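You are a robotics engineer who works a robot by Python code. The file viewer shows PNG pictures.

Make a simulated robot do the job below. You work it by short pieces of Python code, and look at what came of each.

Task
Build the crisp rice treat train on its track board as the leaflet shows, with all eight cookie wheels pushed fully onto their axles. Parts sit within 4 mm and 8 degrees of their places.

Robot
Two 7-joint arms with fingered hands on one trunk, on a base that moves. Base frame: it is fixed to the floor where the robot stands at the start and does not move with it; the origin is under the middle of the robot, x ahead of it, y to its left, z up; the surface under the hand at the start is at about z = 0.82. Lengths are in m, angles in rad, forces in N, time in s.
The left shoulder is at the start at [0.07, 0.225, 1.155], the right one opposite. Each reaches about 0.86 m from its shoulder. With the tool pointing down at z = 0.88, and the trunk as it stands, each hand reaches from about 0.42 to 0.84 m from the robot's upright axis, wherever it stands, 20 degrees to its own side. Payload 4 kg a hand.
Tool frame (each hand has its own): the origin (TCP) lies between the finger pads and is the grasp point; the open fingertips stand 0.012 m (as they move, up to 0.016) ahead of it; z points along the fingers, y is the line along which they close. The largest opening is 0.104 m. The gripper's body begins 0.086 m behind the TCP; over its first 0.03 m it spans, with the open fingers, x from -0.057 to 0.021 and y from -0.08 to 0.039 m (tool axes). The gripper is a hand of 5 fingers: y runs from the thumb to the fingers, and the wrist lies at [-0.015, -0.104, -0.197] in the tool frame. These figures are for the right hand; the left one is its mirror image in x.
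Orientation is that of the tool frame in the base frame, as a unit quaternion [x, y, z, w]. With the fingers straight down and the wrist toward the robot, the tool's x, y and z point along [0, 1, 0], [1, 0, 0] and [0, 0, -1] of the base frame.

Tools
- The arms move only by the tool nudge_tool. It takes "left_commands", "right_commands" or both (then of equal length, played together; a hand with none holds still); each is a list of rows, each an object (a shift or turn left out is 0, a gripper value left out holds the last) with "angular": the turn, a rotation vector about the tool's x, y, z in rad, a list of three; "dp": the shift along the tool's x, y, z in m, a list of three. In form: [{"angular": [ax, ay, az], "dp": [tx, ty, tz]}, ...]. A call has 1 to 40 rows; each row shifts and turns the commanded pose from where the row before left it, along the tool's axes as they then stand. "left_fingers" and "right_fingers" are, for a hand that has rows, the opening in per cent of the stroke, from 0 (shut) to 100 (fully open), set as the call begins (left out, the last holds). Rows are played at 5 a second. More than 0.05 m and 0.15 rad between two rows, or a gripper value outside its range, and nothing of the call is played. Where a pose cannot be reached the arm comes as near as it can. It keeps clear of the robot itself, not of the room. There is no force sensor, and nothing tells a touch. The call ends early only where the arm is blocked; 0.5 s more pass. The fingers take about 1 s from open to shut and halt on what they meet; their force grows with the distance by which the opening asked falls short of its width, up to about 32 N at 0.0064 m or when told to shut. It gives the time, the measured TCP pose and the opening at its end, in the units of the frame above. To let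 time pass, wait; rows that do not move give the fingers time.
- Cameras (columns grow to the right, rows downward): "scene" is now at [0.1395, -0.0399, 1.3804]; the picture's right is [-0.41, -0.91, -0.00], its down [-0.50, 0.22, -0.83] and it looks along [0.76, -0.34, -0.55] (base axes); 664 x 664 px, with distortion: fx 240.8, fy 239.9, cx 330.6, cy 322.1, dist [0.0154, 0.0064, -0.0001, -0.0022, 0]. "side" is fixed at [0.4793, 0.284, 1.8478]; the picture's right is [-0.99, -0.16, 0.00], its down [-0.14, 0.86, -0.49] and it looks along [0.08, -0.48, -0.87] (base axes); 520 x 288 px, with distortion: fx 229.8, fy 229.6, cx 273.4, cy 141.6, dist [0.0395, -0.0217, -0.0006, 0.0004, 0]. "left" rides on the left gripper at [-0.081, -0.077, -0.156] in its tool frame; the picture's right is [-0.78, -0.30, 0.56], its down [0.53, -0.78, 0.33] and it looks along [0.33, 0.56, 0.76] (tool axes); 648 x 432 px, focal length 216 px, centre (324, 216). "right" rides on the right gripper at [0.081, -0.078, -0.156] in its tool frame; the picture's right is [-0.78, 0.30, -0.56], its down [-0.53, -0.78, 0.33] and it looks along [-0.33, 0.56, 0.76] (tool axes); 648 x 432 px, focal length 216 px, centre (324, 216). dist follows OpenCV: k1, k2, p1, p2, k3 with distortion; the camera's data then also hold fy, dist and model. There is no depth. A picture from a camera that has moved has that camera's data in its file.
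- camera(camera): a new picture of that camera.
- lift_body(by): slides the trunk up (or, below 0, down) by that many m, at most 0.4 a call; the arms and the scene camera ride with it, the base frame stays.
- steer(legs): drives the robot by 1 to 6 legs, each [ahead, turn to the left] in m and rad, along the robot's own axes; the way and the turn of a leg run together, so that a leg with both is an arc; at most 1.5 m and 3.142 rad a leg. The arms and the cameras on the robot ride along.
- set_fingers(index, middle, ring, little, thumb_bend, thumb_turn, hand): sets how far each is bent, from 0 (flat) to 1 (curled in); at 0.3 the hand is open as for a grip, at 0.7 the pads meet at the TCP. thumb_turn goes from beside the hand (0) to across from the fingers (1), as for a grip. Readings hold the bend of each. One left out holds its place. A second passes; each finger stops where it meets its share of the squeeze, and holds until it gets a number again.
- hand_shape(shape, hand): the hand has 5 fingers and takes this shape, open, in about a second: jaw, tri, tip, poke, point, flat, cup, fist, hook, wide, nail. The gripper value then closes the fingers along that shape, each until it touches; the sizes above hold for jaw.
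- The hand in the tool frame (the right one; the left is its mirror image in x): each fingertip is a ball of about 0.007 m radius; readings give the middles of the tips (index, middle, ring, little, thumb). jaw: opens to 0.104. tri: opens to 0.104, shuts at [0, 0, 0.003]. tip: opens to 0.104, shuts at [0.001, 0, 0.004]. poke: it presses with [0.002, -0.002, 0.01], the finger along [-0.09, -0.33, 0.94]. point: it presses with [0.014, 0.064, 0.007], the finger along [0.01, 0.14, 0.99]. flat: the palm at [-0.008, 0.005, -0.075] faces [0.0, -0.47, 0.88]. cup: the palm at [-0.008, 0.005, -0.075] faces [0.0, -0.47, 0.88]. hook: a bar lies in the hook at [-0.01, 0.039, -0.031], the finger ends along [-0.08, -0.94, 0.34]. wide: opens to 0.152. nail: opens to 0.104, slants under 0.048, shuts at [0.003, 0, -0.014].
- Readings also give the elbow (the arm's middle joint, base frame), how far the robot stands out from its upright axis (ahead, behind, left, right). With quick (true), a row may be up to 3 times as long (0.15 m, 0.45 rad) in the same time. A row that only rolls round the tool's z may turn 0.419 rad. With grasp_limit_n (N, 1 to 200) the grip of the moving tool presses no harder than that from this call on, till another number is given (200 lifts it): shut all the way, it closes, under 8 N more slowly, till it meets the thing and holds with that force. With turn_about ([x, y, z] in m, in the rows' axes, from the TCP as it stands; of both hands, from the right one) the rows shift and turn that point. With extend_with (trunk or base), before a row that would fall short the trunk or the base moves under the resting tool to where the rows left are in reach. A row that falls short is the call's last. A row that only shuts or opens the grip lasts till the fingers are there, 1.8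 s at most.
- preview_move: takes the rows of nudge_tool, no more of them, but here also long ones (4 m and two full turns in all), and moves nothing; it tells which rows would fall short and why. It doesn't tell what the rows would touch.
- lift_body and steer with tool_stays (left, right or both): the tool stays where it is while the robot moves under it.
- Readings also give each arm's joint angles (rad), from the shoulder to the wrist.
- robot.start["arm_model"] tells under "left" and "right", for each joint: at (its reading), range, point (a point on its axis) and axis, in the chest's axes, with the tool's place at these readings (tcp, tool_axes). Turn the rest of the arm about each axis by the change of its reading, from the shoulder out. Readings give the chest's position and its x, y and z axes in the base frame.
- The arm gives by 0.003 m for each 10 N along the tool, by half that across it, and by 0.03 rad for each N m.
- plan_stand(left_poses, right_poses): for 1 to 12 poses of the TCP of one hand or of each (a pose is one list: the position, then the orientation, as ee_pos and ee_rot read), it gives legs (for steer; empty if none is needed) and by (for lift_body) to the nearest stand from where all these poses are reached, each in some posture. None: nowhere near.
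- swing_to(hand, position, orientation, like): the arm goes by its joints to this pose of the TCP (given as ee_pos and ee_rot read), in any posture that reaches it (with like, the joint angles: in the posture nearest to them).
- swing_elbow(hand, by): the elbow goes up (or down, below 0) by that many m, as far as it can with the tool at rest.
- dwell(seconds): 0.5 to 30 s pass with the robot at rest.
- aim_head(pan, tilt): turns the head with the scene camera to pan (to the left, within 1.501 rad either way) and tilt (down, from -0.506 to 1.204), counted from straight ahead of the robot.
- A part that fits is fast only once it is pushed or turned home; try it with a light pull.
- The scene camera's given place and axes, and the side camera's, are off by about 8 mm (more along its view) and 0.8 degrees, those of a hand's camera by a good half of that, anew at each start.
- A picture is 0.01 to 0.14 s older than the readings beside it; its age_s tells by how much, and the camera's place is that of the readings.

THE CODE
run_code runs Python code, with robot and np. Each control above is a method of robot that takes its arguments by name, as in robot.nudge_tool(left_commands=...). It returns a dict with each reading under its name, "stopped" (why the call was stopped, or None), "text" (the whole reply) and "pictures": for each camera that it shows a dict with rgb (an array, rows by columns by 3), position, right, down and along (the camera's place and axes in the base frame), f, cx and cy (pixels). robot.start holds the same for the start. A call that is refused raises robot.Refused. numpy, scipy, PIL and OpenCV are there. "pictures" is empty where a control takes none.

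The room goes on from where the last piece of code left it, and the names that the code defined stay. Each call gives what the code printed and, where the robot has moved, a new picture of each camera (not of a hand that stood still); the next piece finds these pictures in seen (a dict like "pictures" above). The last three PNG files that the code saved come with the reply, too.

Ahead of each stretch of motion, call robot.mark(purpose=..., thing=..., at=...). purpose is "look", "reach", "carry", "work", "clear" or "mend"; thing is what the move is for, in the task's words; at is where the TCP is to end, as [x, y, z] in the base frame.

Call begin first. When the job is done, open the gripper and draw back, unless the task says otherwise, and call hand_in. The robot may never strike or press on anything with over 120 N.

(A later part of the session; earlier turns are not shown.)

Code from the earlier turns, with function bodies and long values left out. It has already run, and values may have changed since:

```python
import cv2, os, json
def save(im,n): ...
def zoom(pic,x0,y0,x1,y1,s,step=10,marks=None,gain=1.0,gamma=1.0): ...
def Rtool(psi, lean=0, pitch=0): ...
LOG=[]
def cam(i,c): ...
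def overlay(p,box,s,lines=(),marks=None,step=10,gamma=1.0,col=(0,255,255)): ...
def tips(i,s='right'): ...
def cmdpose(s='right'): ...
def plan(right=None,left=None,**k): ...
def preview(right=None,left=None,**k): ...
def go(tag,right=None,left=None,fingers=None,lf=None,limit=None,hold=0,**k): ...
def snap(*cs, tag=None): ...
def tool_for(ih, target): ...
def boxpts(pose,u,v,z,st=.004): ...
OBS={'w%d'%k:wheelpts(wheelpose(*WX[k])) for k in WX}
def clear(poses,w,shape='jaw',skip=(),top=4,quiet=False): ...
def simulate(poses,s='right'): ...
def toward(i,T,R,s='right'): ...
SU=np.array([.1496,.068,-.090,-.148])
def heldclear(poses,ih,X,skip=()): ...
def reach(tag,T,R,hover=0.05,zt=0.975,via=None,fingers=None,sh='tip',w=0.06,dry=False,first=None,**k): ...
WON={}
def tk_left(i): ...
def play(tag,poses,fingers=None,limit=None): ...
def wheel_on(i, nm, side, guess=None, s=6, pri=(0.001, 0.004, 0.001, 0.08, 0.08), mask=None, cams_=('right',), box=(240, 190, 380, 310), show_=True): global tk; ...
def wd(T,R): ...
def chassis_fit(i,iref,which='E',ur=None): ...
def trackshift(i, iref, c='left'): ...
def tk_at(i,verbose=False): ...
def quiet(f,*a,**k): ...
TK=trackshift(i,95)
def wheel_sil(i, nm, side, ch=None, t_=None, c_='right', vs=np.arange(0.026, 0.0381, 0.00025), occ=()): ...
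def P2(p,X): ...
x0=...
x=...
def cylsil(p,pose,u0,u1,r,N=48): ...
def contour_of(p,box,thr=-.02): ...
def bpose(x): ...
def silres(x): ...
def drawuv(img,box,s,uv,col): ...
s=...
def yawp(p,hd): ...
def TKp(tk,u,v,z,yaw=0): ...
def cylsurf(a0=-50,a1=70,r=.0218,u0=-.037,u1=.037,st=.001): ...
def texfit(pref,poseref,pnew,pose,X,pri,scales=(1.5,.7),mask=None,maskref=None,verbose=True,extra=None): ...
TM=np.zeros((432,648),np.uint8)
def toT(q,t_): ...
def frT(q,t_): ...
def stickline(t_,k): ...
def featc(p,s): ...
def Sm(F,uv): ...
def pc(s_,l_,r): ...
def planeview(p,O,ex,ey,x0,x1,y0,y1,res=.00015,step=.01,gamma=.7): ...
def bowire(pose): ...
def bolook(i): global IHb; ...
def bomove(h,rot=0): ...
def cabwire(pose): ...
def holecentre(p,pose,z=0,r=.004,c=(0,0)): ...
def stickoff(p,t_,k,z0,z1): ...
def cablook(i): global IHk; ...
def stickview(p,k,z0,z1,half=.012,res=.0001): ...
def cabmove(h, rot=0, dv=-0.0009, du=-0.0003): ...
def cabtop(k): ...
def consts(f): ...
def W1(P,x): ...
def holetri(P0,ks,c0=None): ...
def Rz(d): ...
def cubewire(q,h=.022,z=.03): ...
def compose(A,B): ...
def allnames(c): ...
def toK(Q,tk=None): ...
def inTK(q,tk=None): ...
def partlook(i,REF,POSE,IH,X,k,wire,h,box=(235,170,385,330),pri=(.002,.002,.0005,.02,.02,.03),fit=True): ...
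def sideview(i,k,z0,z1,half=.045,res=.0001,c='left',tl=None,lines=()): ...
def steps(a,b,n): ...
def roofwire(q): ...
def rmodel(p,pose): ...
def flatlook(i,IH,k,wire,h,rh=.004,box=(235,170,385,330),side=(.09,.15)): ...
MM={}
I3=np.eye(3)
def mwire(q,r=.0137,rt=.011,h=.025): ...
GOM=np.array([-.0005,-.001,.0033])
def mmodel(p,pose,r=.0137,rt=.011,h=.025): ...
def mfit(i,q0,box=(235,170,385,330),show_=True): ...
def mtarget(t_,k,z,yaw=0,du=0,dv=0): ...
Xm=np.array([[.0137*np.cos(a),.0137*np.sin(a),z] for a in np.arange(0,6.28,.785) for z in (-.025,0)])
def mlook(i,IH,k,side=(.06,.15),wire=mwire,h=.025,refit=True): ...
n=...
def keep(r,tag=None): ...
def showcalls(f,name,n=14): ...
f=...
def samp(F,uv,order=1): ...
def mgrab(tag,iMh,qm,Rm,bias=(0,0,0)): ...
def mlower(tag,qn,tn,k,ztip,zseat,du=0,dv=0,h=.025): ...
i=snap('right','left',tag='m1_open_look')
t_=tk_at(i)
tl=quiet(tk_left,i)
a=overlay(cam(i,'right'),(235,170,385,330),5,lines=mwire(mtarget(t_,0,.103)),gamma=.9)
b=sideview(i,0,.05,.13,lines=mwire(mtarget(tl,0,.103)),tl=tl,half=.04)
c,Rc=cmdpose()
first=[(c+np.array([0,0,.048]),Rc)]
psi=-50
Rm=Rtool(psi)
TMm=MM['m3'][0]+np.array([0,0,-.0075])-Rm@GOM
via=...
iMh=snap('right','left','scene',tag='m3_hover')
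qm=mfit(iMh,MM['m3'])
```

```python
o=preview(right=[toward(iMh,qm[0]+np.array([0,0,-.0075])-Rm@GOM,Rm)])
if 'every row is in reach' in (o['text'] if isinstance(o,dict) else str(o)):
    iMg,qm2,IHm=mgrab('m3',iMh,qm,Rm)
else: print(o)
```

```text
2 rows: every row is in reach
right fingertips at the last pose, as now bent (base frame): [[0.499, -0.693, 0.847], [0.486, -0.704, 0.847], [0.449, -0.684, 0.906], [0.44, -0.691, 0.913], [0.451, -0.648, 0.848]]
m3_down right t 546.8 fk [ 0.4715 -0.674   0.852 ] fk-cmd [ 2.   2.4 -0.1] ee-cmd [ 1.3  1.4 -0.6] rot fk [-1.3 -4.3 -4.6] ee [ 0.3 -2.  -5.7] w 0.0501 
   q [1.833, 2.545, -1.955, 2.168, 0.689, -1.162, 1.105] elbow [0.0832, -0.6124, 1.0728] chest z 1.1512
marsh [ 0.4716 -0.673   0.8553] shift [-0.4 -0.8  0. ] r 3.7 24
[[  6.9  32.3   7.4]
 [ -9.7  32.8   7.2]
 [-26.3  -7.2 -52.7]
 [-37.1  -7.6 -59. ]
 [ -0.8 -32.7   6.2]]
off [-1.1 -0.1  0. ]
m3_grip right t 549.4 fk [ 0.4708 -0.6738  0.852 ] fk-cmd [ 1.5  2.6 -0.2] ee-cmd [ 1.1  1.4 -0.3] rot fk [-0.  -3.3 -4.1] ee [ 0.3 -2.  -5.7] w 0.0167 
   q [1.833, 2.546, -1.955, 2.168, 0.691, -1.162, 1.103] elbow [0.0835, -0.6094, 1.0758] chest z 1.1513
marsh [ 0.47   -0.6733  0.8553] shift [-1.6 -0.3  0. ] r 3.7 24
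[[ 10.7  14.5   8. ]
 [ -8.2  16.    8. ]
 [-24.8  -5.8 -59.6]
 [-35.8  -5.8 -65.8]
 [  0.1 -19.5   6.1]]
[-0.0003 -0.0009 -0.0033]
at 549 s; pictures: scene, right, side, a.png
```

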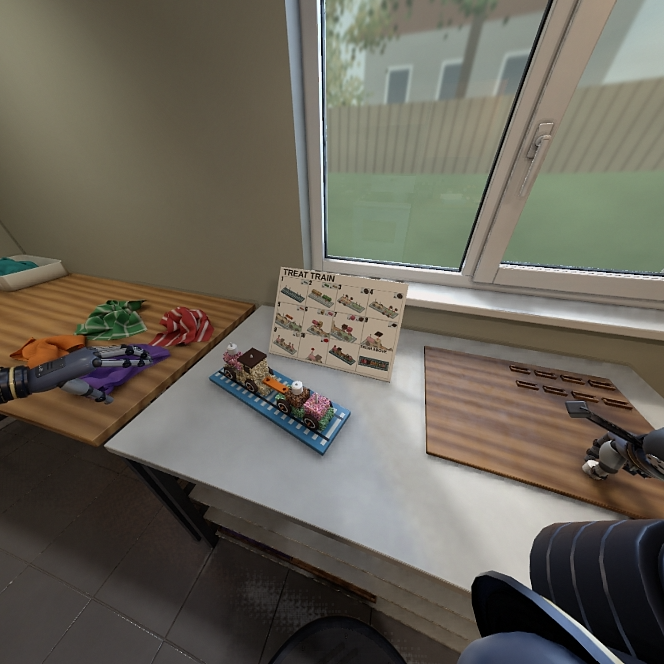

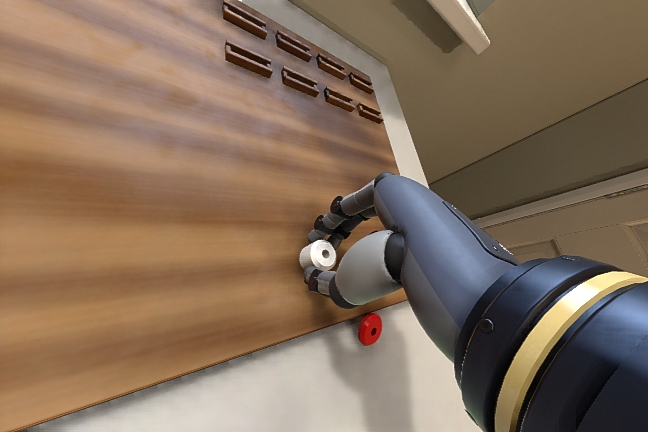

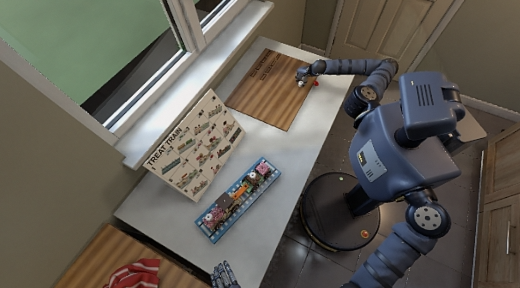

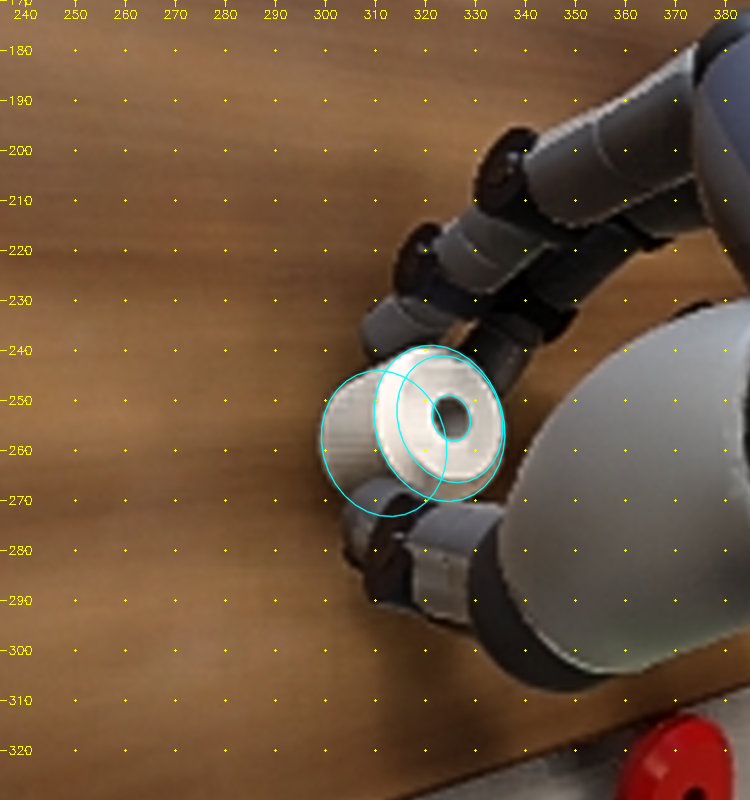

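```python
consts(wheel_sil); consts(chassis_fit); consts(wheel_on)
print(WON.keys())
for k in (191,196,197,198,204,205,206,207,220,221,224,229,230,231,235,236,237):
    t_=tk_at(k); print(k,LOG[k]['tag'],np.round(toK(cam(k,'right')['position'],t_)*1e3))
```

```text
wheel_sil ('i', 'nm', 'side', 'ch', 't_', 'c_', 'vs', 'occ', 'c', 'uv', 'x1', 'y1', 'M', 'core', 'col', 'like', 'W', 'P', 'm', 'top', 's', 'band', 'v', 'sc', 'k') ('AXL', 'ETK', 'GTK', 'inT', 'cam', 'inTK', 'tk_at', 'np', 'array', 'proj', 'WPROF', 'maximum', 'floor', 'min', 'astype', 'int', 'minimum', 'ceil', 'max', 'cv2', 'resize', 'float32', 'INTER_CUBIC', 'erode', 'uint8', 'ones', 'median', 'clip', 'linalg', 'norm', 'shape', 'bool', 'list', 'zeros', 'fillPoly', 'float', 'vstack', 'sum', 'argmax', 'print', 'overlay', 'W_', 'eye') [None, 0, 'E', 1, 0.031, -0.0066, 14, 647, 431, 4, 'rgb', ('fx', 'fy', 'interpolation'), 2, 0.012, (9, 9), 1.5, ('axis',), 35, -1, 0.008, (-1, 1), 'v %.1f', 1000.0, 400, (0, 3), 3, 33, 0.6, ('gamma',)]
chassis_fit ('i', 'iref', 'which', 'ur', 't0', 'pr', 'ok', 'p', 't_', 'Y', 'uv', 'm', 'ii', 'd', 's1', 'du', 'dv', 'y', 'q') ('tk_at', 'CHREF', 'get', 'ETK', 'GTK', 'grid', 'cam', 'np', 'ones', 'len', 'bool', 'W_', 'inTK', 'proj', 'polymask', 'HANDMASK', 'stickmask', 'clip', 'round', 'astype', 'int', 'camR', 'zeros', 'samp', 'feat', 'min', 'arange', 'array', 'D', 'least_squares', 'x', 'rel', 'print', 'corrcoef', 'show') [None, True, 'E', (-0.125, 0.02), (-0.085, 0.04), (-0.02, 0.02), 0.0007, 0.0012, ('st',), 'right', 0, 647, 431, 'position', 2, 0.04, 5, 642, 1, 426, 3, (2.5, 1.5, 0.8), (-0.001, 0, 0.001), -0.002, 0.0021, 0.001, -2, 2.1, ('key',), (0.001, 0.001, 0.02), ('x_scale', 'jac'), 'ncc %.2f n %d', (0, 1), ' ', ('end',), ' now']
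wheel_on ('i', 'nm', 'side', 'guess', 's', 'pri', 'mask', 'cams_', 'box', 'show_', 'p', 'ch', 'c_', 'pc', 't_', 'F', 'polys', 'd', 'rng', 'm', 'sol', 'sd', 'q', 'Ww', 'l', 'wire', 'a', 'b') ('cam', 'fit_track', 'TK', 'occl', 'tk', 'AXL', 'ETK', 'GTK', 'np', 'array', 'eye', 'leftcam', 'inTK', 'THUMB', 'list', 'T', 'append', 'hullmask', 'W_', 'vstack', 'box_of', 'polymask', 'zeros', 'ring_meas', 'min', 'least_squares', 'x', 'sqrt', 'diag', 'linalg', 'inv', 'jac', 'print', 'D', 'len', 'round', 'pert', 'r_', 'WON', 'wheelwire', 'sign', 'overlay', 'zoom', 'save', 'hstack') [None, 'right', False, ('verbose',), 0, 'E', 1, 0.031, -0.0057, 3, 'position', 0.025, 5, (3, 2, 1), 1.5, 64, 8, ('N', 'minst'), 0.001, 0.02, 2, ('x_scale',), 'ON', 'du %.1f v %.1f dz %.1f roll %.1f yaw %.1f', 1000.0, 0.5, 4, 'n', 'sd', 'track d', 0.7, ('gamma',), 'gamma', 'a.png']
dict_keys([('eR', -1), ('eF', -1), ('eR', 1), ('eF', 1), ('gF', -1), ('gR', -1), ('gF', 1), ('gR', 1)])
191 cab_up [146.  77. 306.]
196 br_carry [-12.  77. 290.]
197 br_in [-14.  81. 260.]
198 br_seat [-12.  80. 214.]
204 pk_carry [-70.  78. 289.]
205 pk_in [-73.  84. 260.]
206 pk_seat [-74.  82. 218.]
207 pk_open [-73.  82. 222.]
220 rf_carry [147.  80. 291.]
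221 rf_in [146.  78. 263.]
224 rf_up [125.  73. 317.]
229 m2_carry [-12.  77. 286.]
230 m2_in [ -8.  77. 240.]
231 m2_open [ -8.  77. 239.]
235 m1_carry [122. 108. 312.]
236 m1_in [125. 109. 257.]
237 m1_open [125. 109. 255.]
at 549 s; pictures: none, as the robot has not moved
```

```python
jobs=[('gF',-1,(196,197,198,229,230,231)),('gR',-1,(204,205,207)),('eR',-1,(196,197,198,207,229,230)),('eF',-1,(191,220,221,224,235)),
      ('gF',1,(198,206,231)),('gR',1,(205,231)),('eR',1,(198,231,237)),('eF',1,(221,237))]
rows=[]
for nm,side,ks in jobs:
    ims=[]; vs=[]
    for k in ks:
        try:
            v,im=quiet(wheel_sil,k,nm,side); vs.append((k,round(v*1e3,1))); ims.append(cv2.resize(im,(260,260)))
        except Exception as e: vs.append((k,str(e)[:30]))
    print(nm,side,vs)
    while len(ims)<6: ims.append(np.zeros((260,260,3),np.uint8))
    rows.append(np.hstack(ims))
save(np.vstack(rows[:4]),'a.png'); save(np.vstack(rows[4:])[:,:780],'b.png')
```

```text
gF -1 [(196, np.float64(30.0)), (197, np.float64(30.3)), (198, np.float64(30.5)), (229, np.float64(30.0)), (230, np.float64(30.0)), (231, np.float64(30.3))]
gR -1 [(204, np.float64(30.3)), (205, np.float64(32.0)), (207, np.float64(27.0))]
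eR -1 [(196, np.float64(26.0)), (197, np.float64(26.0)), (198, np.float64(26.0)), (207, np.float64(26.0)), (229, np.float64(31.0)), (230, np.float64(31.0))]
eF -1 [(191, np.float64(26.0)), (220, np.float64(27.5)), (221, np.float64(33.8)), (224, np.float64(26.0)), (235, np.float64(36.8))]
gF 1 [(198, np.float64(31.2)), (206, np.float64(30.0)), (231, np.float64(30.5))]
gR 1 [(205, np.float64(30.8)), (231, np.float64(26.0))]
eR 1 [(198, np.float64(30.5)), (231, np.float64(30.8)), (237, np.float64(29.8))]
eF 1 [(221, np.float64(28.8)), (237, np.float64(30.0))]
at 549 s; pictures: a.png, b.png
```

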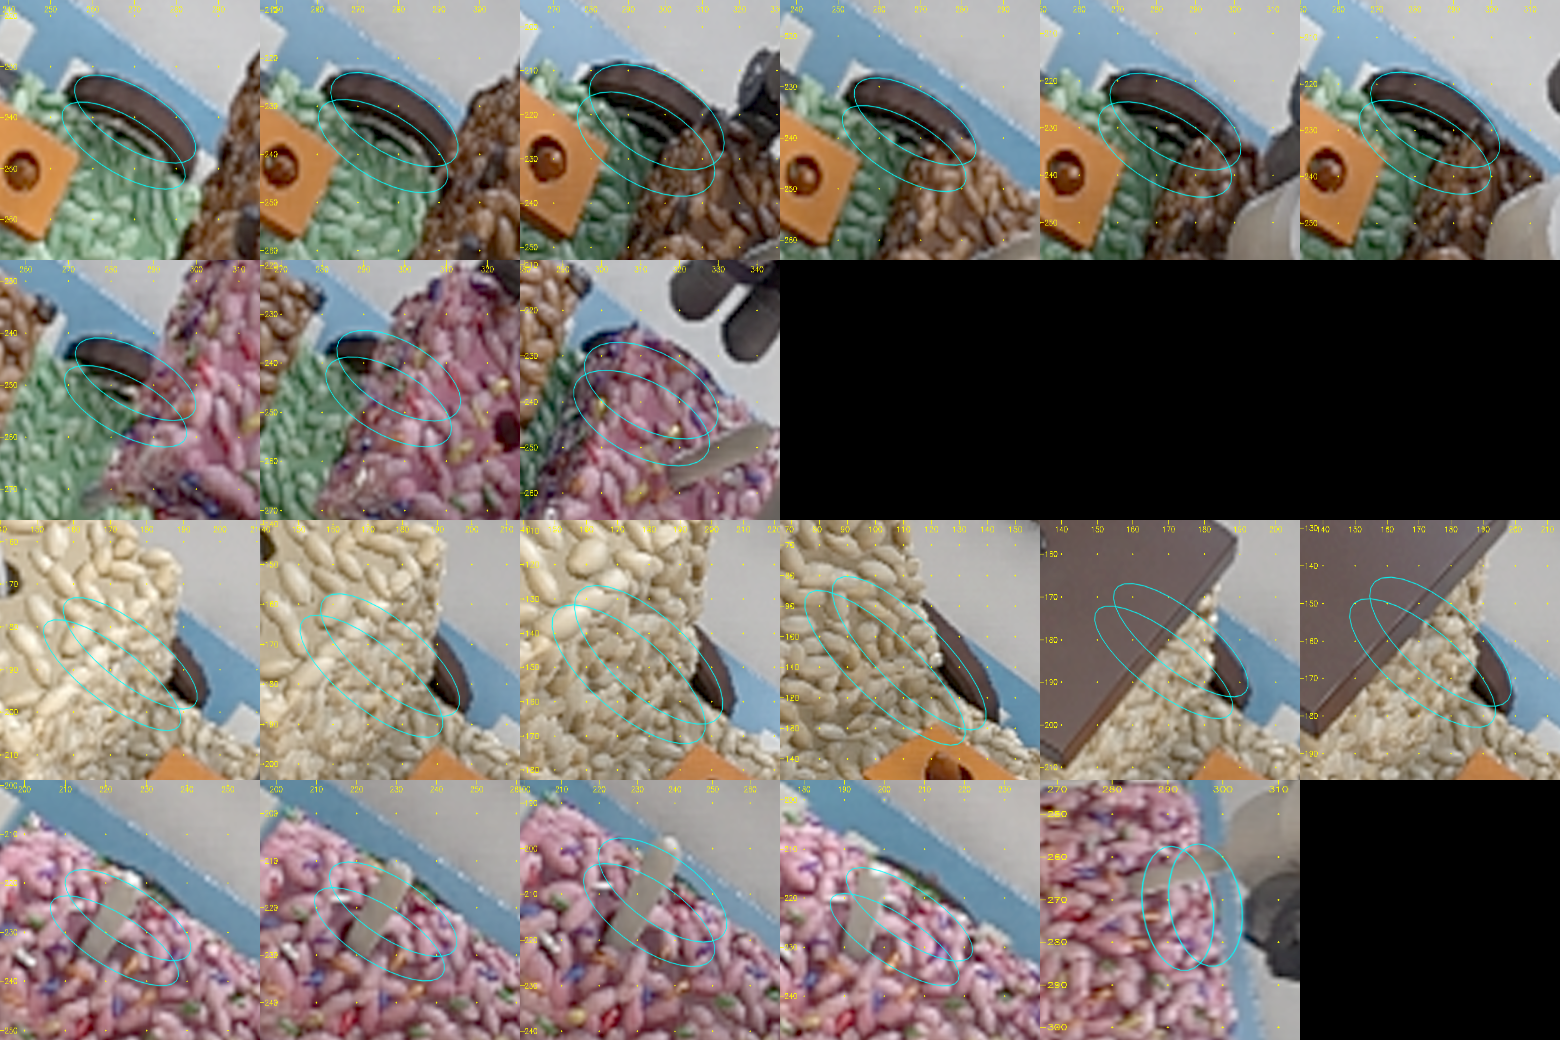

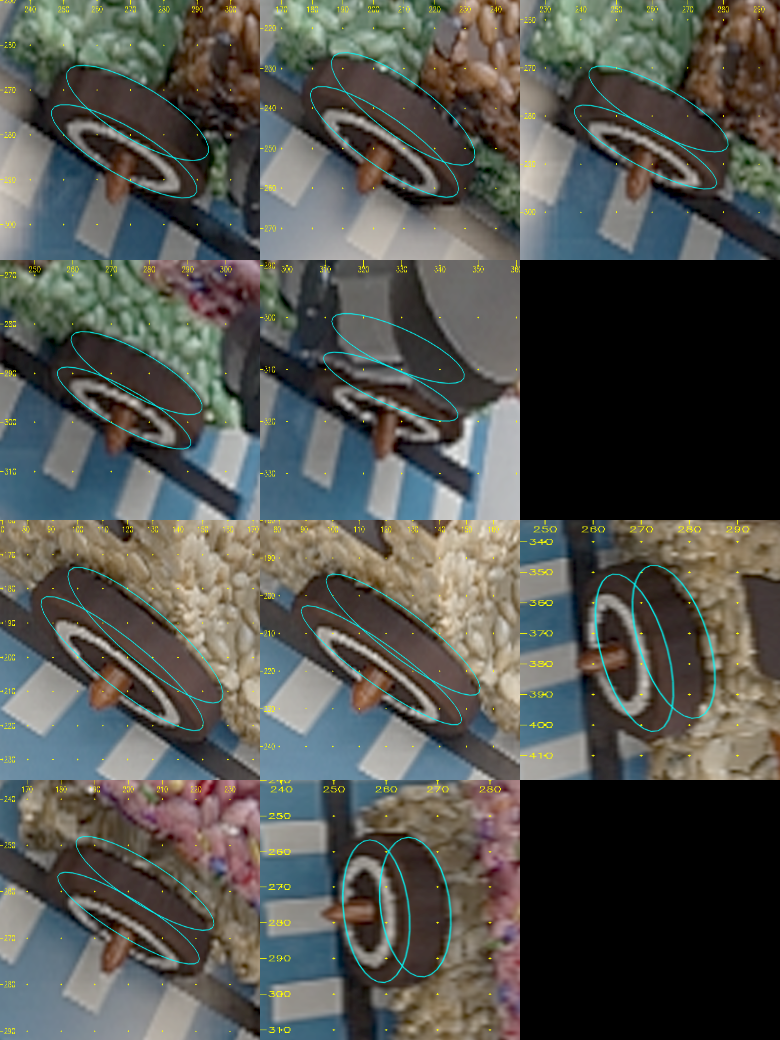

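```python
YAW=17
Tt,Rt=tool_for(IHm,mtarget(TK,3,.097+.012+.026,yaw=YAW))
c,Rc=cmdpose(); Th=Tt-np.array([.004,.001,-.002])
wp=[(c+np.array([.003,.002,.045]),Rc),(np.array([.545,-.58,.955]),Rtool(-46)),(np.array([.615,-.36,.995]),Rtool(-40)),(Th+np.array([.002,-.035,.025]),Rt),(Th,Rt)]
OBS.pop('m3',None)
P_=plan(right=wp,blend=.04)['right']; print(len(P_))
m=clear(P_[1:],.028,'tri'); heldclear(P_[2:],IHm,Xm); simulate(P_)
o=preview(right=wp,blend=.04)
if 'every row is in reach' in (o['text'] if isinstance(o,dict) else str(o)):
    robot.mark(purpose='carry',thing='marshmallow',at=[float(x) for x in tool_for(IHm,mtarget(TK,3,.089,yaw=YAW))[0]])
    r=go('m3_carry',right=wp,blend=.04)
    iMc=snap('right','left',tag='m3_over'); print(iMc)
    qn,tn,tl=mlook(iMc,IHm,3)
```

```text
18
clear mm [('s3', 27.9, 2), ('m_on2', 48.1, 2), ('s2', 54.2, 2), ('pink_on', 58.2, 14)]
held clear mm [('s3', 16.5), ('m_on2', 40.6), ('s2', 47.1), ('pink_on', 49.0)]
ik err 0.0014 margin 0.00 [ 1.98  0.49 -1.99  2.01  1.39 -1.72  2.43] elbow z 1.26
18 rows: every row is in reach
right fingertips at the last pose, as now bent (base frame): [[0.608, -0.094, 0.962], [0.599, -0.111, 0.963], [0.573, -0.113, 1.03], [0.566, -0.121, 1.036], [0.575, -0.084, 0.964]]
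m3_carry right t 553.4 fk [ 0.5933 -0.0931  0.9681] fk-cmd [3.6 4.4 0.3] ee-cmd [ 1.8  4.  -0.5] rot fk [ 1.  -2.1 -5.7] ee [-0.9 -1.3 -5.1] w 0.0166 
   q [1.955, 0.487, -1.97, 1.988, 1.375, -1.737, 2.428] elbow [0.5455, -0.3412, 1.259] chest z 1.1533
241
hole shift in part [ 0.1 -0.2] 3.6 24
hole top [  1.9   1.4 136.5] bottom [  1.9   1.4 111.5]
ex in track [-0.76  0.65  0.  ]
at 553 s; pictures: scene, right, side, a.png
```

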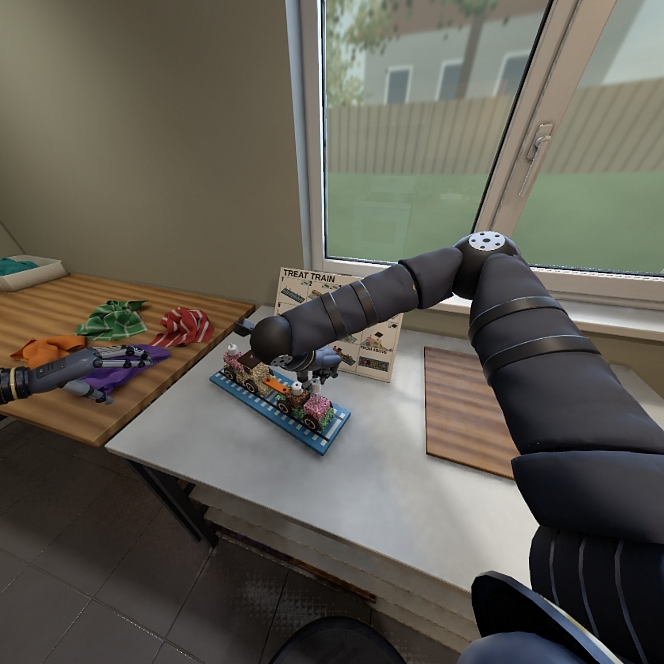

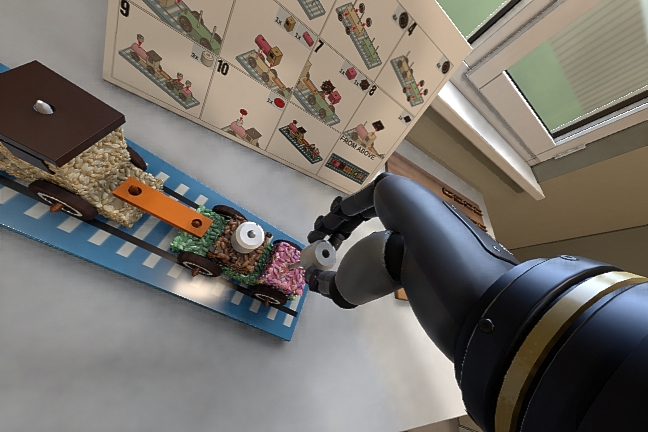

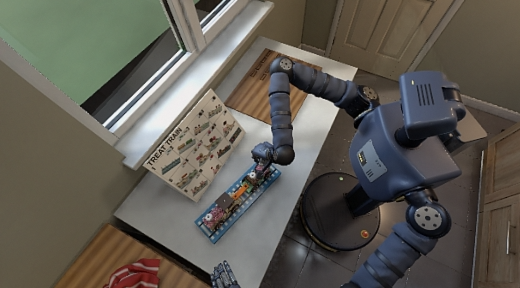

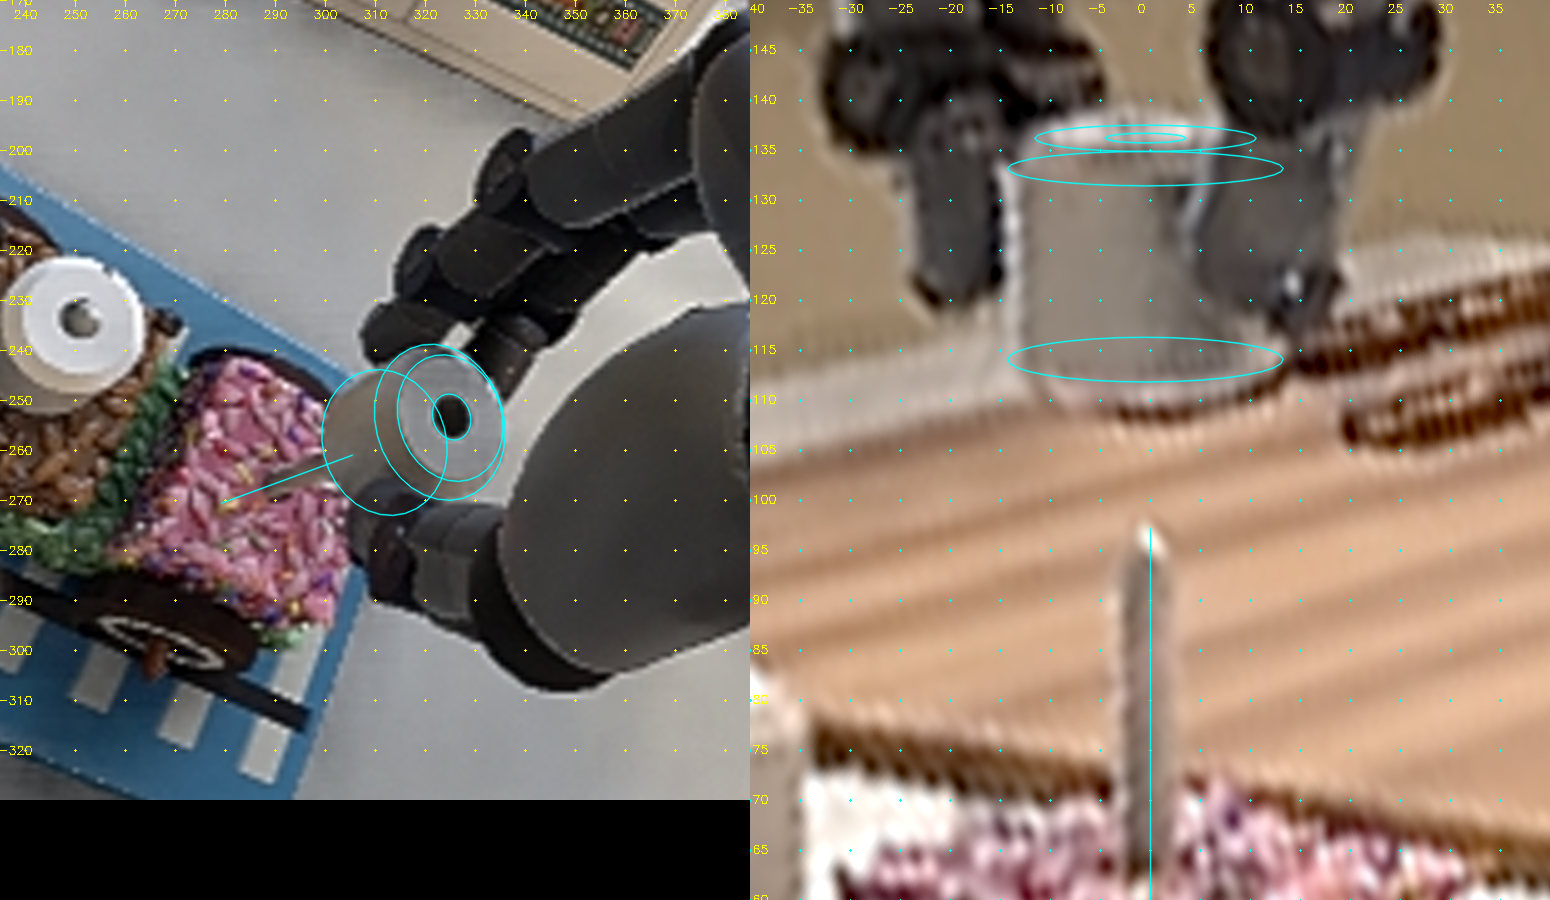

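```python
r=mlower('m3_in',qn,tn,3,.097,.0885,du=-.0004,dv=-.0004)
i=snap('right','left',tag='m3_in_look'); print(i)
qn,tn,tl=mlook(i,IHm,3,side=(.04,.12),refit=False)
print(np.round(toK(tips(i),tn)*1e3,1))
```

```text
m3_in right t 555.3 fk [ 0.5934 -0.0975  0.9198] fk-cmd [3.6 2.6 0. ] ee-cmd [2.4 2.1 0.4] rot fk [ 3.6 -3.4 -5. ] ee [ 3.6 -1.5 -5.3] w 0.0166 
   q [1.861, 0.485, -2.021, 1.995, 1.276, -1.691, 2.484] elbow [0.5541, -0.336, 1.2313] chest z 1.1533
242
hole shift in part [-0.7  0.7] 3.4 21
hole top [-1.2 -0.9 89.1] bottom [-1.1 -0.9 64.1]
ex in track [-0.76  0.65  0.  ]
[[-138.3  -14.3   80.8]
 [-157.5  -16.2   82.6]
 [-174.2    2.3  151.6]
 [-186.1    4.   156.6]
 [-149.2   17.8   82.7]]
at 555 s; pictures: scene, right, side, a.png
```

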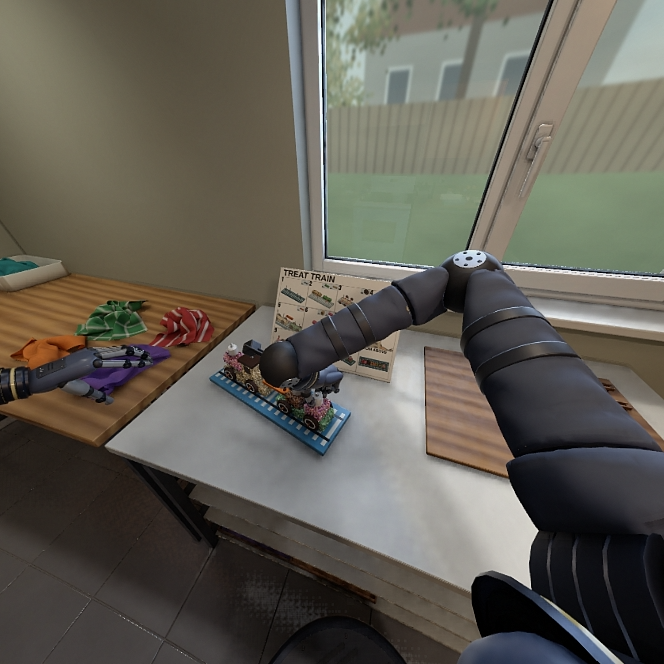

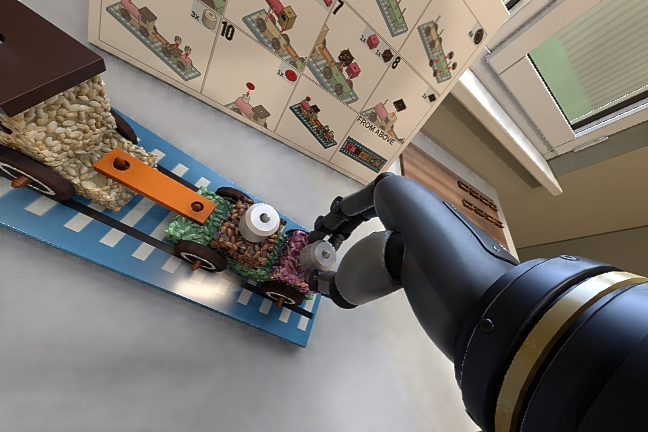

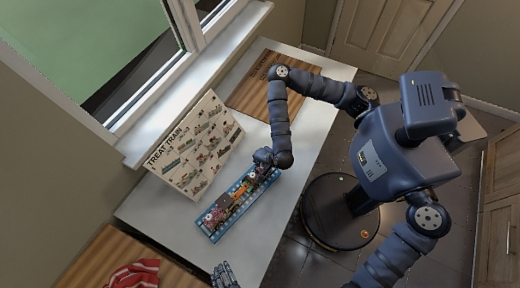

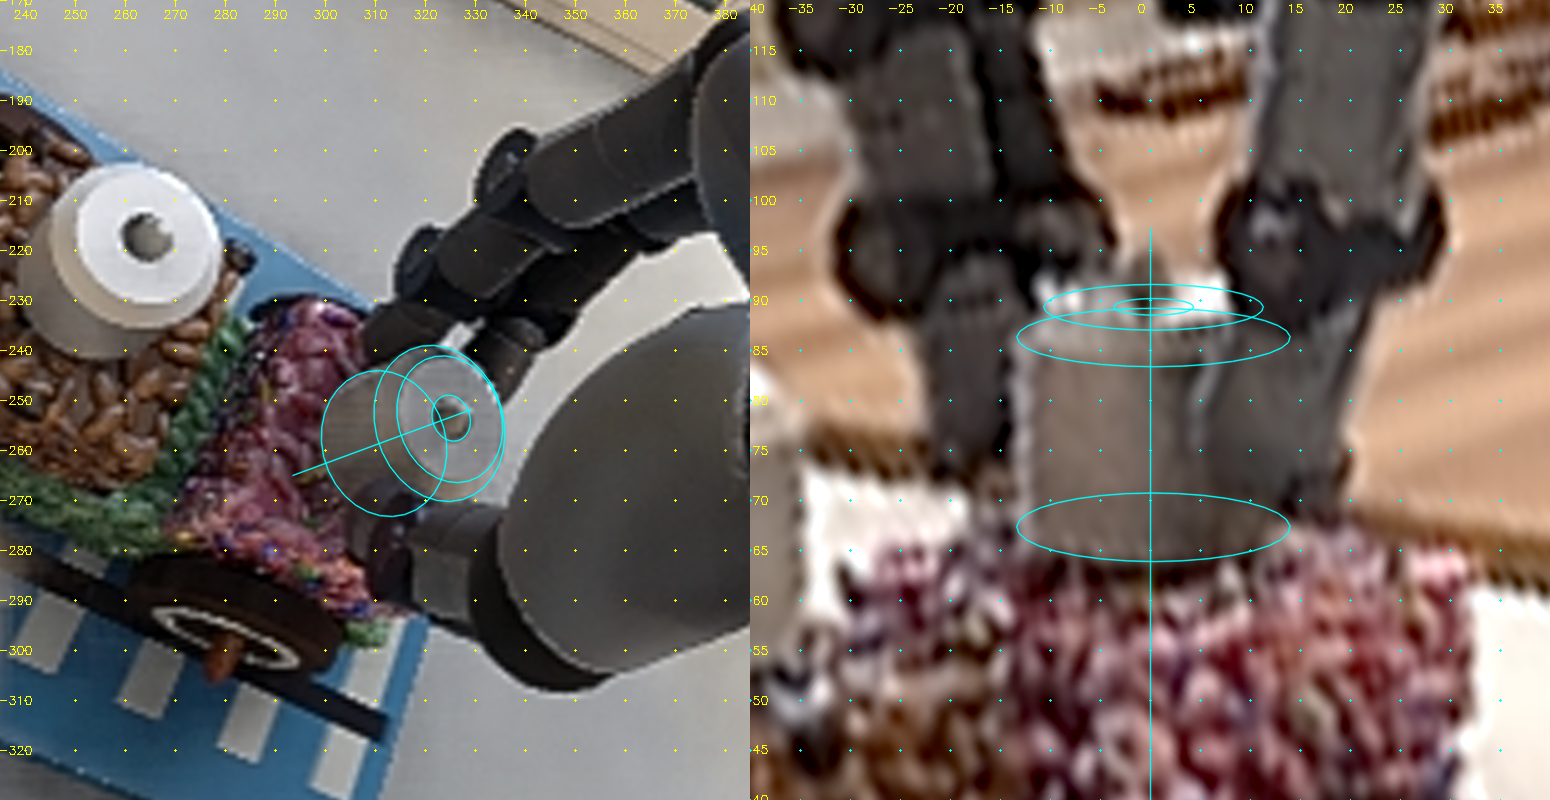

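```python
c,Rc=cmdpose()
robot.mark(purpose='clear',thing='marshmallow',at=[float(c[0]),float(c[1]),float(c[2]+.05)])
r=play('m3_open',[(c+np.array([0,0,-.0006]),Rc)]*7,fingers=50)
i=snap('right','left',tag='m3_open_look'); print(i)
t_=tk_at(i); tl=quiet(tk_left,i)
print(np.round(toK(tips(i),t_)*1e3,1)); trackshift(i,98)
save(sideview(i,3,.04,.12,lines=mwire(mtarget(tl,3,.0895)),tl=tl,half=.04),'a.png')
OBS['m_on3']=boxpts(TKp(TK,SU[3],0,0,0),(-.014,.014),(-.014,.014),(.063,.090))
RG0=(np.array([.379,-.706,.8315]),I3)
ks=(150,151,163,238,240)
try: print(holetri(RG0,ks))
except Exception as e: print(e)
save(np.hstack([planeview(cam(k,'right'),RG0[0],I3[:,0],I3[:,1],-.035,.035,-.035,.035,res=.00022,step=.01,gamma=.8) for k in ks]),'b.png')
```

```text
m3_open right t 557.9 fk [ 0.593  -0.0976  0.918 ] fk-cmd [ 3.   2.9 -1.2] ee-cmd [ 2.2  3.2 -0.4] rot fk [ 5.1 -0.9 -4.3] ee [ 3.6 -1.5 -5.3] w 0.0517 
   q [1.857, 0.485, -2.021, 1.995, 1.274, -1.689, 2.485] elbow [0.5565, -0.3372, 1.2289] chest z 1.1532
243
[[-140.5  -35.4   80.1]
 [-158.5  -33.7   80.4]
 [-173.9    5.2  140. ]
 [-186.7    6.2  146.9]
 [-149.3   31.8   80.7]]
board du 0.0 dv 0.1 mm yaw 0.02 deg ncc 0.95
ex in track [-0.76  0.65 -0.  ]
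150 (array([0.0009, 0.0001]), np.float64(0.0034910014938941657), 22)
151 (array([-0.0002, -0.0004]), np.float64(0.0036631782580030933), 18)
163 (array([-0.    , -0.0006]), np.float64(0.0036137107893185016), 21)
238 (array([-0.0002,  0.0006]), np.float64(0.003347311963086925), 24)
240 (array([-0.0008,  0.0001]), np.float64(0.0031993167350634066), 21)
(array([ 0.3787, -0.7061,  0.831 ]), [array([ 1.37, -0.59]), array([-0.25,  0.39]), array([-0.92,  0.48]), array([ 0.11, -0.34]), array([-0.5 , -0.67])])
at 558 s; pictures: scene, right, side, a.png, b.png
```

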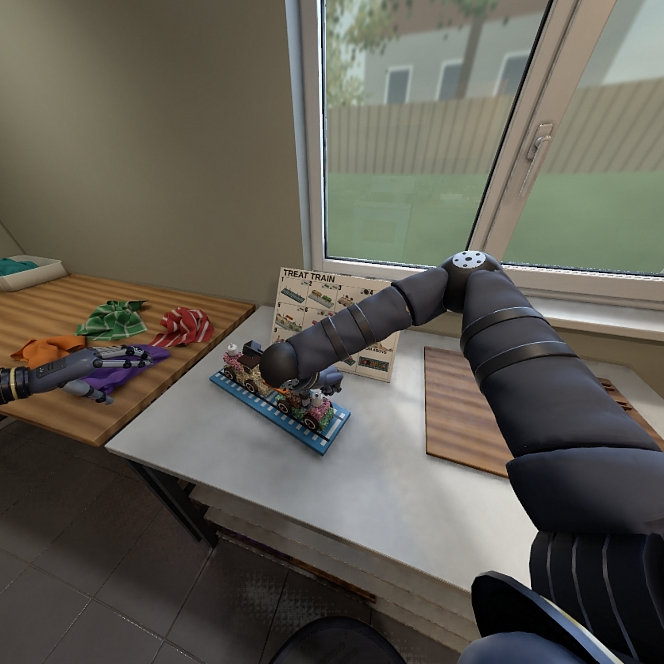

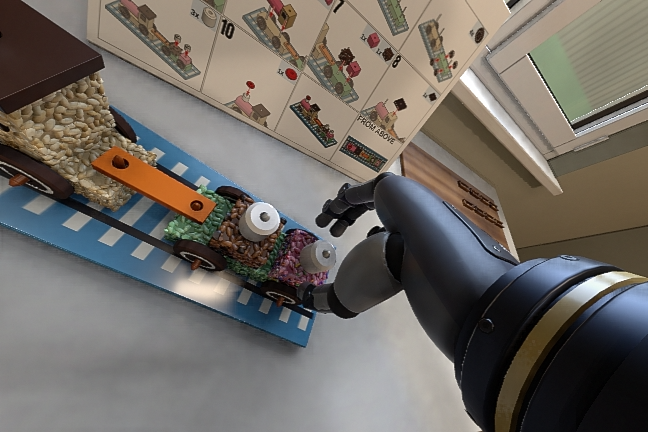

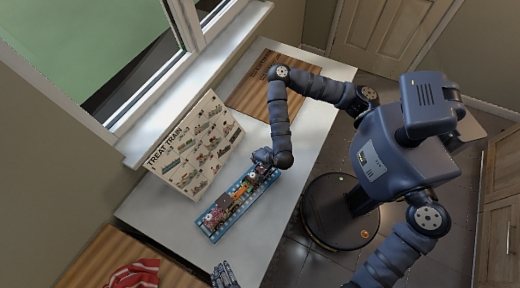

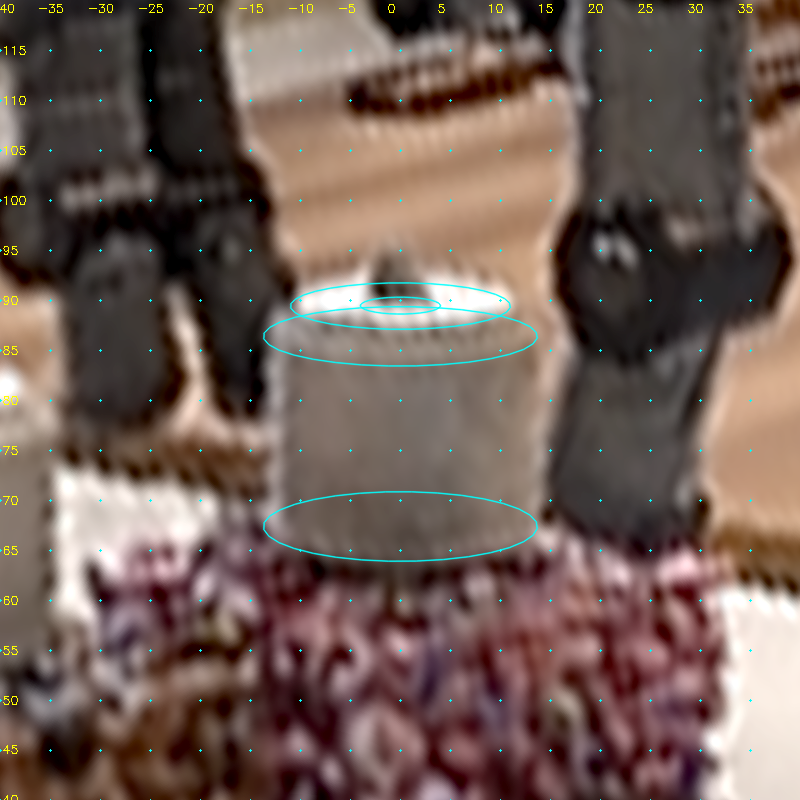

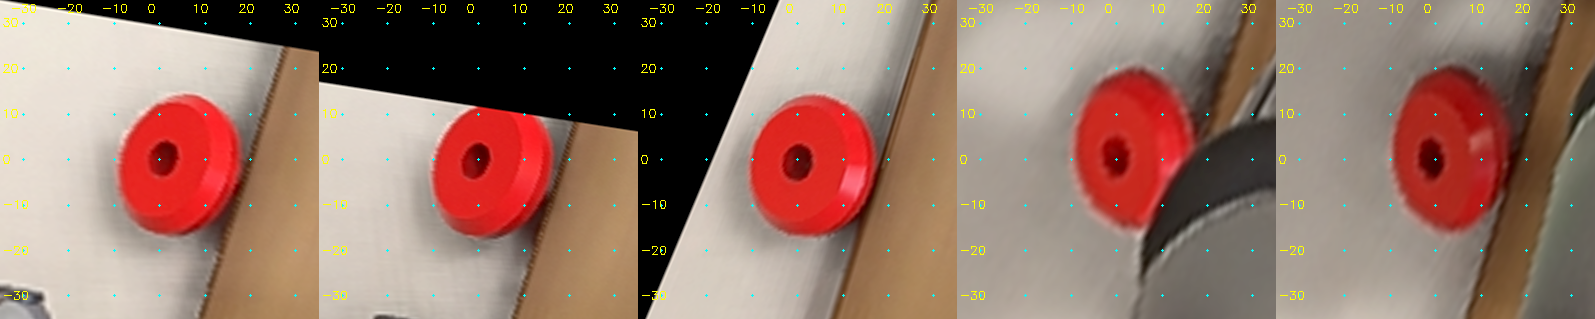

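```python
ks=(149,150,151,163,164,238,240,192,200)
ims=[]
for k in range(len(LOG)):
    try: p=cam(k,'right')
    except Exception: continue
    if p is None: continue
    d=RG0[0]-p['position']
    if np.linalg.norm(d)<.4 and d@p['along']>0:
        uv=P2(p,RG0[0][None])[0]
        if 5<uv[0]<643 and 5<uv[1]<430 and not TM[int(uv[1]),int(uv[0])]: print(k,LOG[k]['tag'],np.round(uv),np.round(-d,3),end=' | ')
for k in (150,151,163,238,239,240):
    p=cam(k,'right'); uv=P2(p,RG0[0][None])[0].astype(int); h=int(max(22,.03*216/np.linalg.norm(RG0[0]-p['position'])*1.6))
    ims.append(cv2.resize(zoom(p,uv[0]-h,uv[1]-h,uv[0]+h,uv[1]+h,8,step=20,gamma=.8),(480,480)))
save(np.vstack([np.hstack(ims[:3]),np.hstack(ims[3:])]),'a.png')
```

```text
5 snap [327. 220.] [-0.121  0.147  0.223] | 7 snap [327. 219.] [-0.121  0.146  0.223] | 8 g_down [353. 200.] [-0.123  0.144  0.166] | 9 g_close [353. 200.] [-0.123  0.144  0.166] | 10 g_lift [297. 234.] [-0.122  0.145  0.307] | 150 shape tri [251. 380.] [ 0.067 -0.045  0.198] | 151 cp_down [259. 405.] [ 0.06  -0.046  0.155] | 152 cp_down2 [261. 405.] [ 0.06  -0.043  0.152] | 154 cp_grip2 [262. 401.] [ 0.061 -0.043  0.154] | 155 cp_ease [260. 399.] [ 0.06  -0.043  0.155] | 156 cp_lift [246. 390.] [ 0.06  -0.044  0.18 ] | 163 bo_reach [150. 398.] [ 0.057 -0.007  0.227] | 164 bo_down [138. 426.] [ 0.056 -0.01   0.181] | 166 bo_grip2 [139. 425.] [ 0.056 -0.01   0.18 ] | 167 bo_lift [144. 399.] [ 0.055 -0.01   0.223] | 238 m3_reach [347. 329.] [0.105 0.146 0.221] | 239 m3_down [373. 331.] [0.102 0.144 0.176] | 240 m3_grip [373. 330.] [0.102 0.144 0.176] |
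at 558 s; pictures: a.png
```

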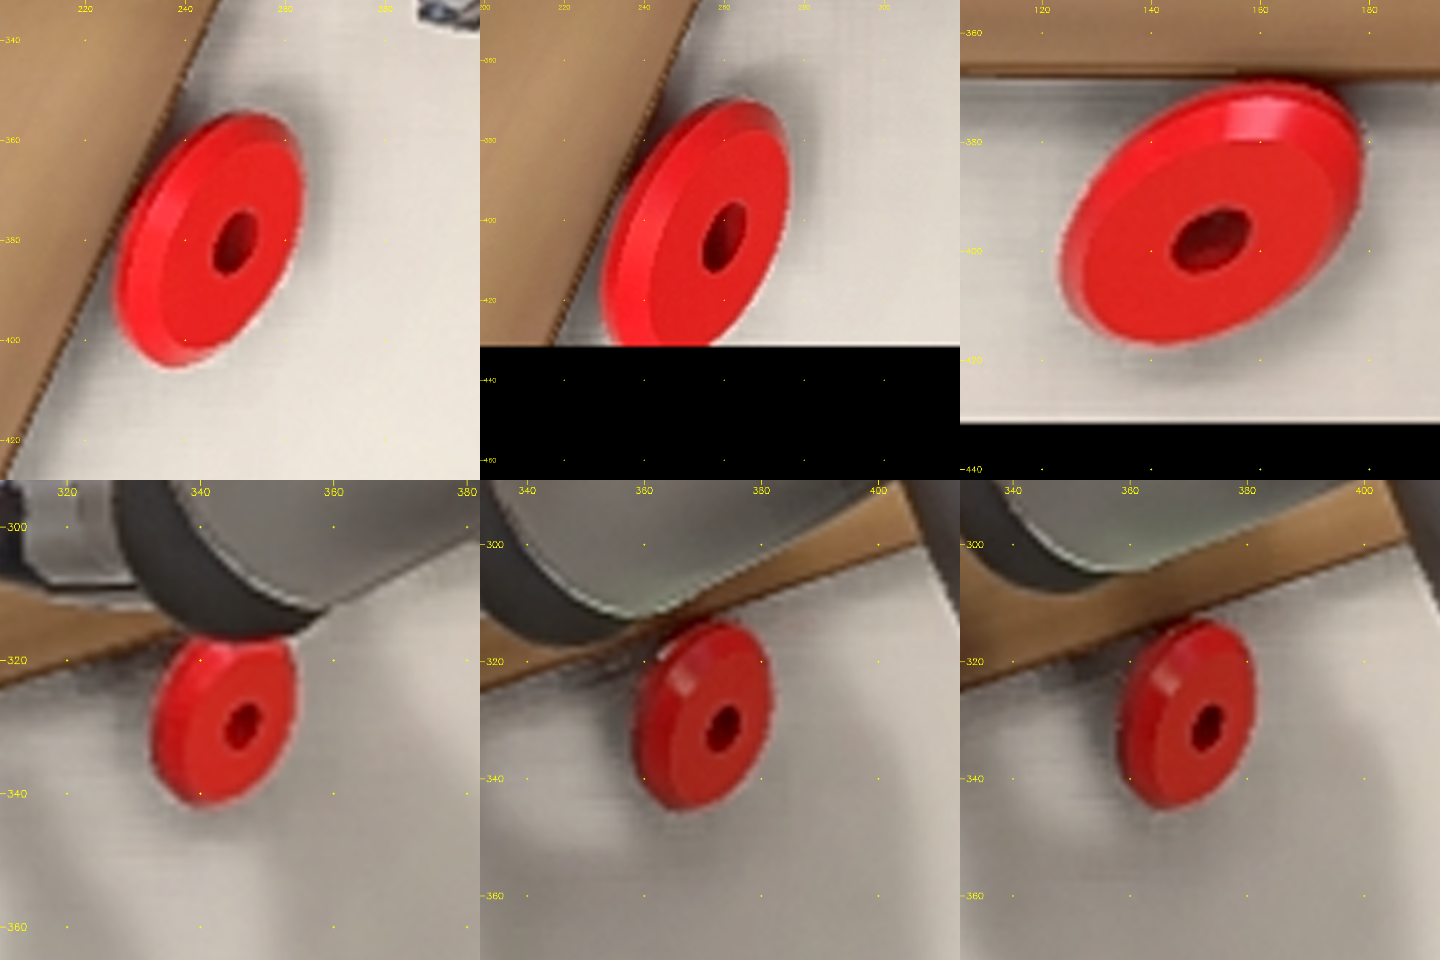

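```python
from scipy.optimize import least_squares
def redpts(k,c0,up=4):
    p=cam(k,'right'); uv=P2(p,c0[None])[0]; h=int(.03*216/np.linalg.norm(c0-p['position'])*2.2)+4
    x0,y0=max(int(uv[0])-h,0),max(int(uv[1])-h,0); x1,y1=min(int(uv[0])+h,648),min(int(uv[1])+h,432)
    im=cv2.resize(p['rgb'][y0:y1,x0:x1].astype(np.float32),None,fx=up,fy=up,interpolation=cv2.INTER_CUBIC)
    s=(im[...,0]-.5*(im[...,1]+im[...,2]))/(im[...,0]+10)
    M=(s>.55).astype(np.uint8); n,lab,st,ce=cv2.connectedComponentsWithStats(M)
    cu=((uv-[x0,y0]+.5)*up-.5); j=1+int(np.argmin([np.linalg.norm(ce[a]-cu)+1e3*(st[a,4]<300) for a in range(1,n)]))
    cs,_=cv2.findContours((lab==j).astype(np.uint8),cv2.RETR_EXTERNAL,cv2.CHAIN_APPROX_NONE); C=max(cs,key=len)[:,0].astype(float)
    full=np.zeros_like(M); cv2.fillPoly(full,[C.astype(np.int32)],1)
    er=cv2.erode(full,np.ones((5*up,5*up),np.uint8))>0
    Rr=im[...,0]; med=np.median(Rr[er]); mn=Rr[er].min(); D=((Rr<(med+mn)/2+.08*(med-mn))&er).astype(np.uint8)
    hs,_=cv2.findContours(D,cv2.RETR_EXTERNAL,cv2.CHAIN_APPROX_NONE); H=max(hs,key=len)[:,0].astype(float)
    f=lambda A:(A+.5)/up-.5+[x0,y0]
    C=f(C)[::4]; H=f(H)[::3]
    ok=(C[:,1]<429)&(cv2.dilate(TM.astype(np.uint8),np.ones((3,3)))[C[:,1].astype(int).clip(0,431),C[:,0].astype(int)]==0)
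    return p,C[ok],H
def ringpose(x):
    n=np.array([x[3],x[4],1.]); n/=np.linalg.norm(n); e1=np.cross([0,1.,0],n); e1/=np.linalg.norm(e1)
    return (x[:3].copy(),np.c_[e1,np.cross(n,e1),n])
AA=np.linspace(0,2*np.pi,73)
def rcirc(q,r,z): return q[0]+np.c_[r*np.cos(AA),r*np.sin(AA),np.full(len(AA),z)]@q[1].T
def rwire(q,d=None):
    R_,ch,h,rh=RD if d is None else d
    return [rcirc(q,R_-ch,0),rcirc(q,R_,-ch),rcirc(q,R_,-h+ch),rcirc(q,R_-ch,-h),rcirc(q,rh,0)]
def sdist(P,Hh):
    Hh=cv2.convexHull(Hh.astype(np.float32),returnPoints=False)[:,0] if False else Hh
    from scipy.spatial import ConvexHull
    E=ConvexHull(Hh).equations; return (P@E[:,:2].T+E[:,2]).max(1)
def ringres(x,V,d=None,offs=None):
    q=ringpose(x); Ws=rwire(q,x[5:9] if d is None else d); o=[]
    for j,(p,C,H) in enumerate(V):
        dd=0 if offs is None else offs[j]
        o+= [sdist(C-dd,P2(p,np.vstack(Ws[:4]))),sdist(H-dd,P2(p,Ws[4]))]
    return np.concatenate(o)
ks=(5,8,10,150,151,163,239,240)
V=[redpts(k,RG0[0]) for k in ks]
x0=np.r_[.3787,-.7061,.831,-.5,.15,.016,.003,.010,.004,np.zeros(2*len(ks))]
f=lambda x:np.r_[ringres(x,V,offs=x[9:].reshape(-1,2)),x[9:]/.3]
s=least_squares(f,x0,x_scale=np.r_[[.001]*3,.05,.05,[.001]*4,np.ones(2*len(ks))],loss='soft_l1',f_scale=.5,diff_step=None)
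x=s.x; RD=x[5:9]; RG1=ringpose(x); n=RG1[1][:,2]
print(np.round(x[:9],4),np.round(x[9:].reshape(-1,2),1).tolist(),'tilt',np.degrees(np.arccos(n[2])),'toward',np.degrees(np.arctan2(n[1],n[0])),'rms',np.sqrt(np.mean(s.fun**2)))
print('lowest z',np.vstack(rwire(RG1))[:,2].min())
ims=[]
for k in (5,8,150,163,239,151):
    p=cam(k,'right'); uv=P2(p,RG0[0][None])[0].astype(int); h=int(max(22,.03*216/np.linalg.norm(RG0[0]-p['position'])*1.6))
    ims.append(cv2.resize(overlay(p,(uv[0]-h,uv[1]-h,uv[0]+h,uv[1]+h),8,lines=rwire(RG1),step=20,gamma=.8),(480,480)))
save(np.vstack([np.hstack(ims[:3]),np.hstack(ims[3:])]),'a.png')
```

```text
numpy/_core/_methods.py:144: RuntimeWarning: invalid value encountered in divide
  ret = ret.dtype.type(ret / rcount)
Traceback (most recent call last):
  File "code359", line 37, in <module>
    V=[redpts(k,RG0[0]) for k in ks]
       ~~~~~~^^^^^^^^^^
  File "code359", line 12, in redpts
    Rr=im[...,0]; med=np.median(Rr[er]); mn=Rr[er].min(); D=((Rr<(med+mn)/2+.08*(med-mn))&er).astype(np.uint8)
                                            ~~~~~~~~~~^^
ValueError: zero-size array to reduction operation minimum which has no identity
at 558 s; pictures: none, as the robot has not moved
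```

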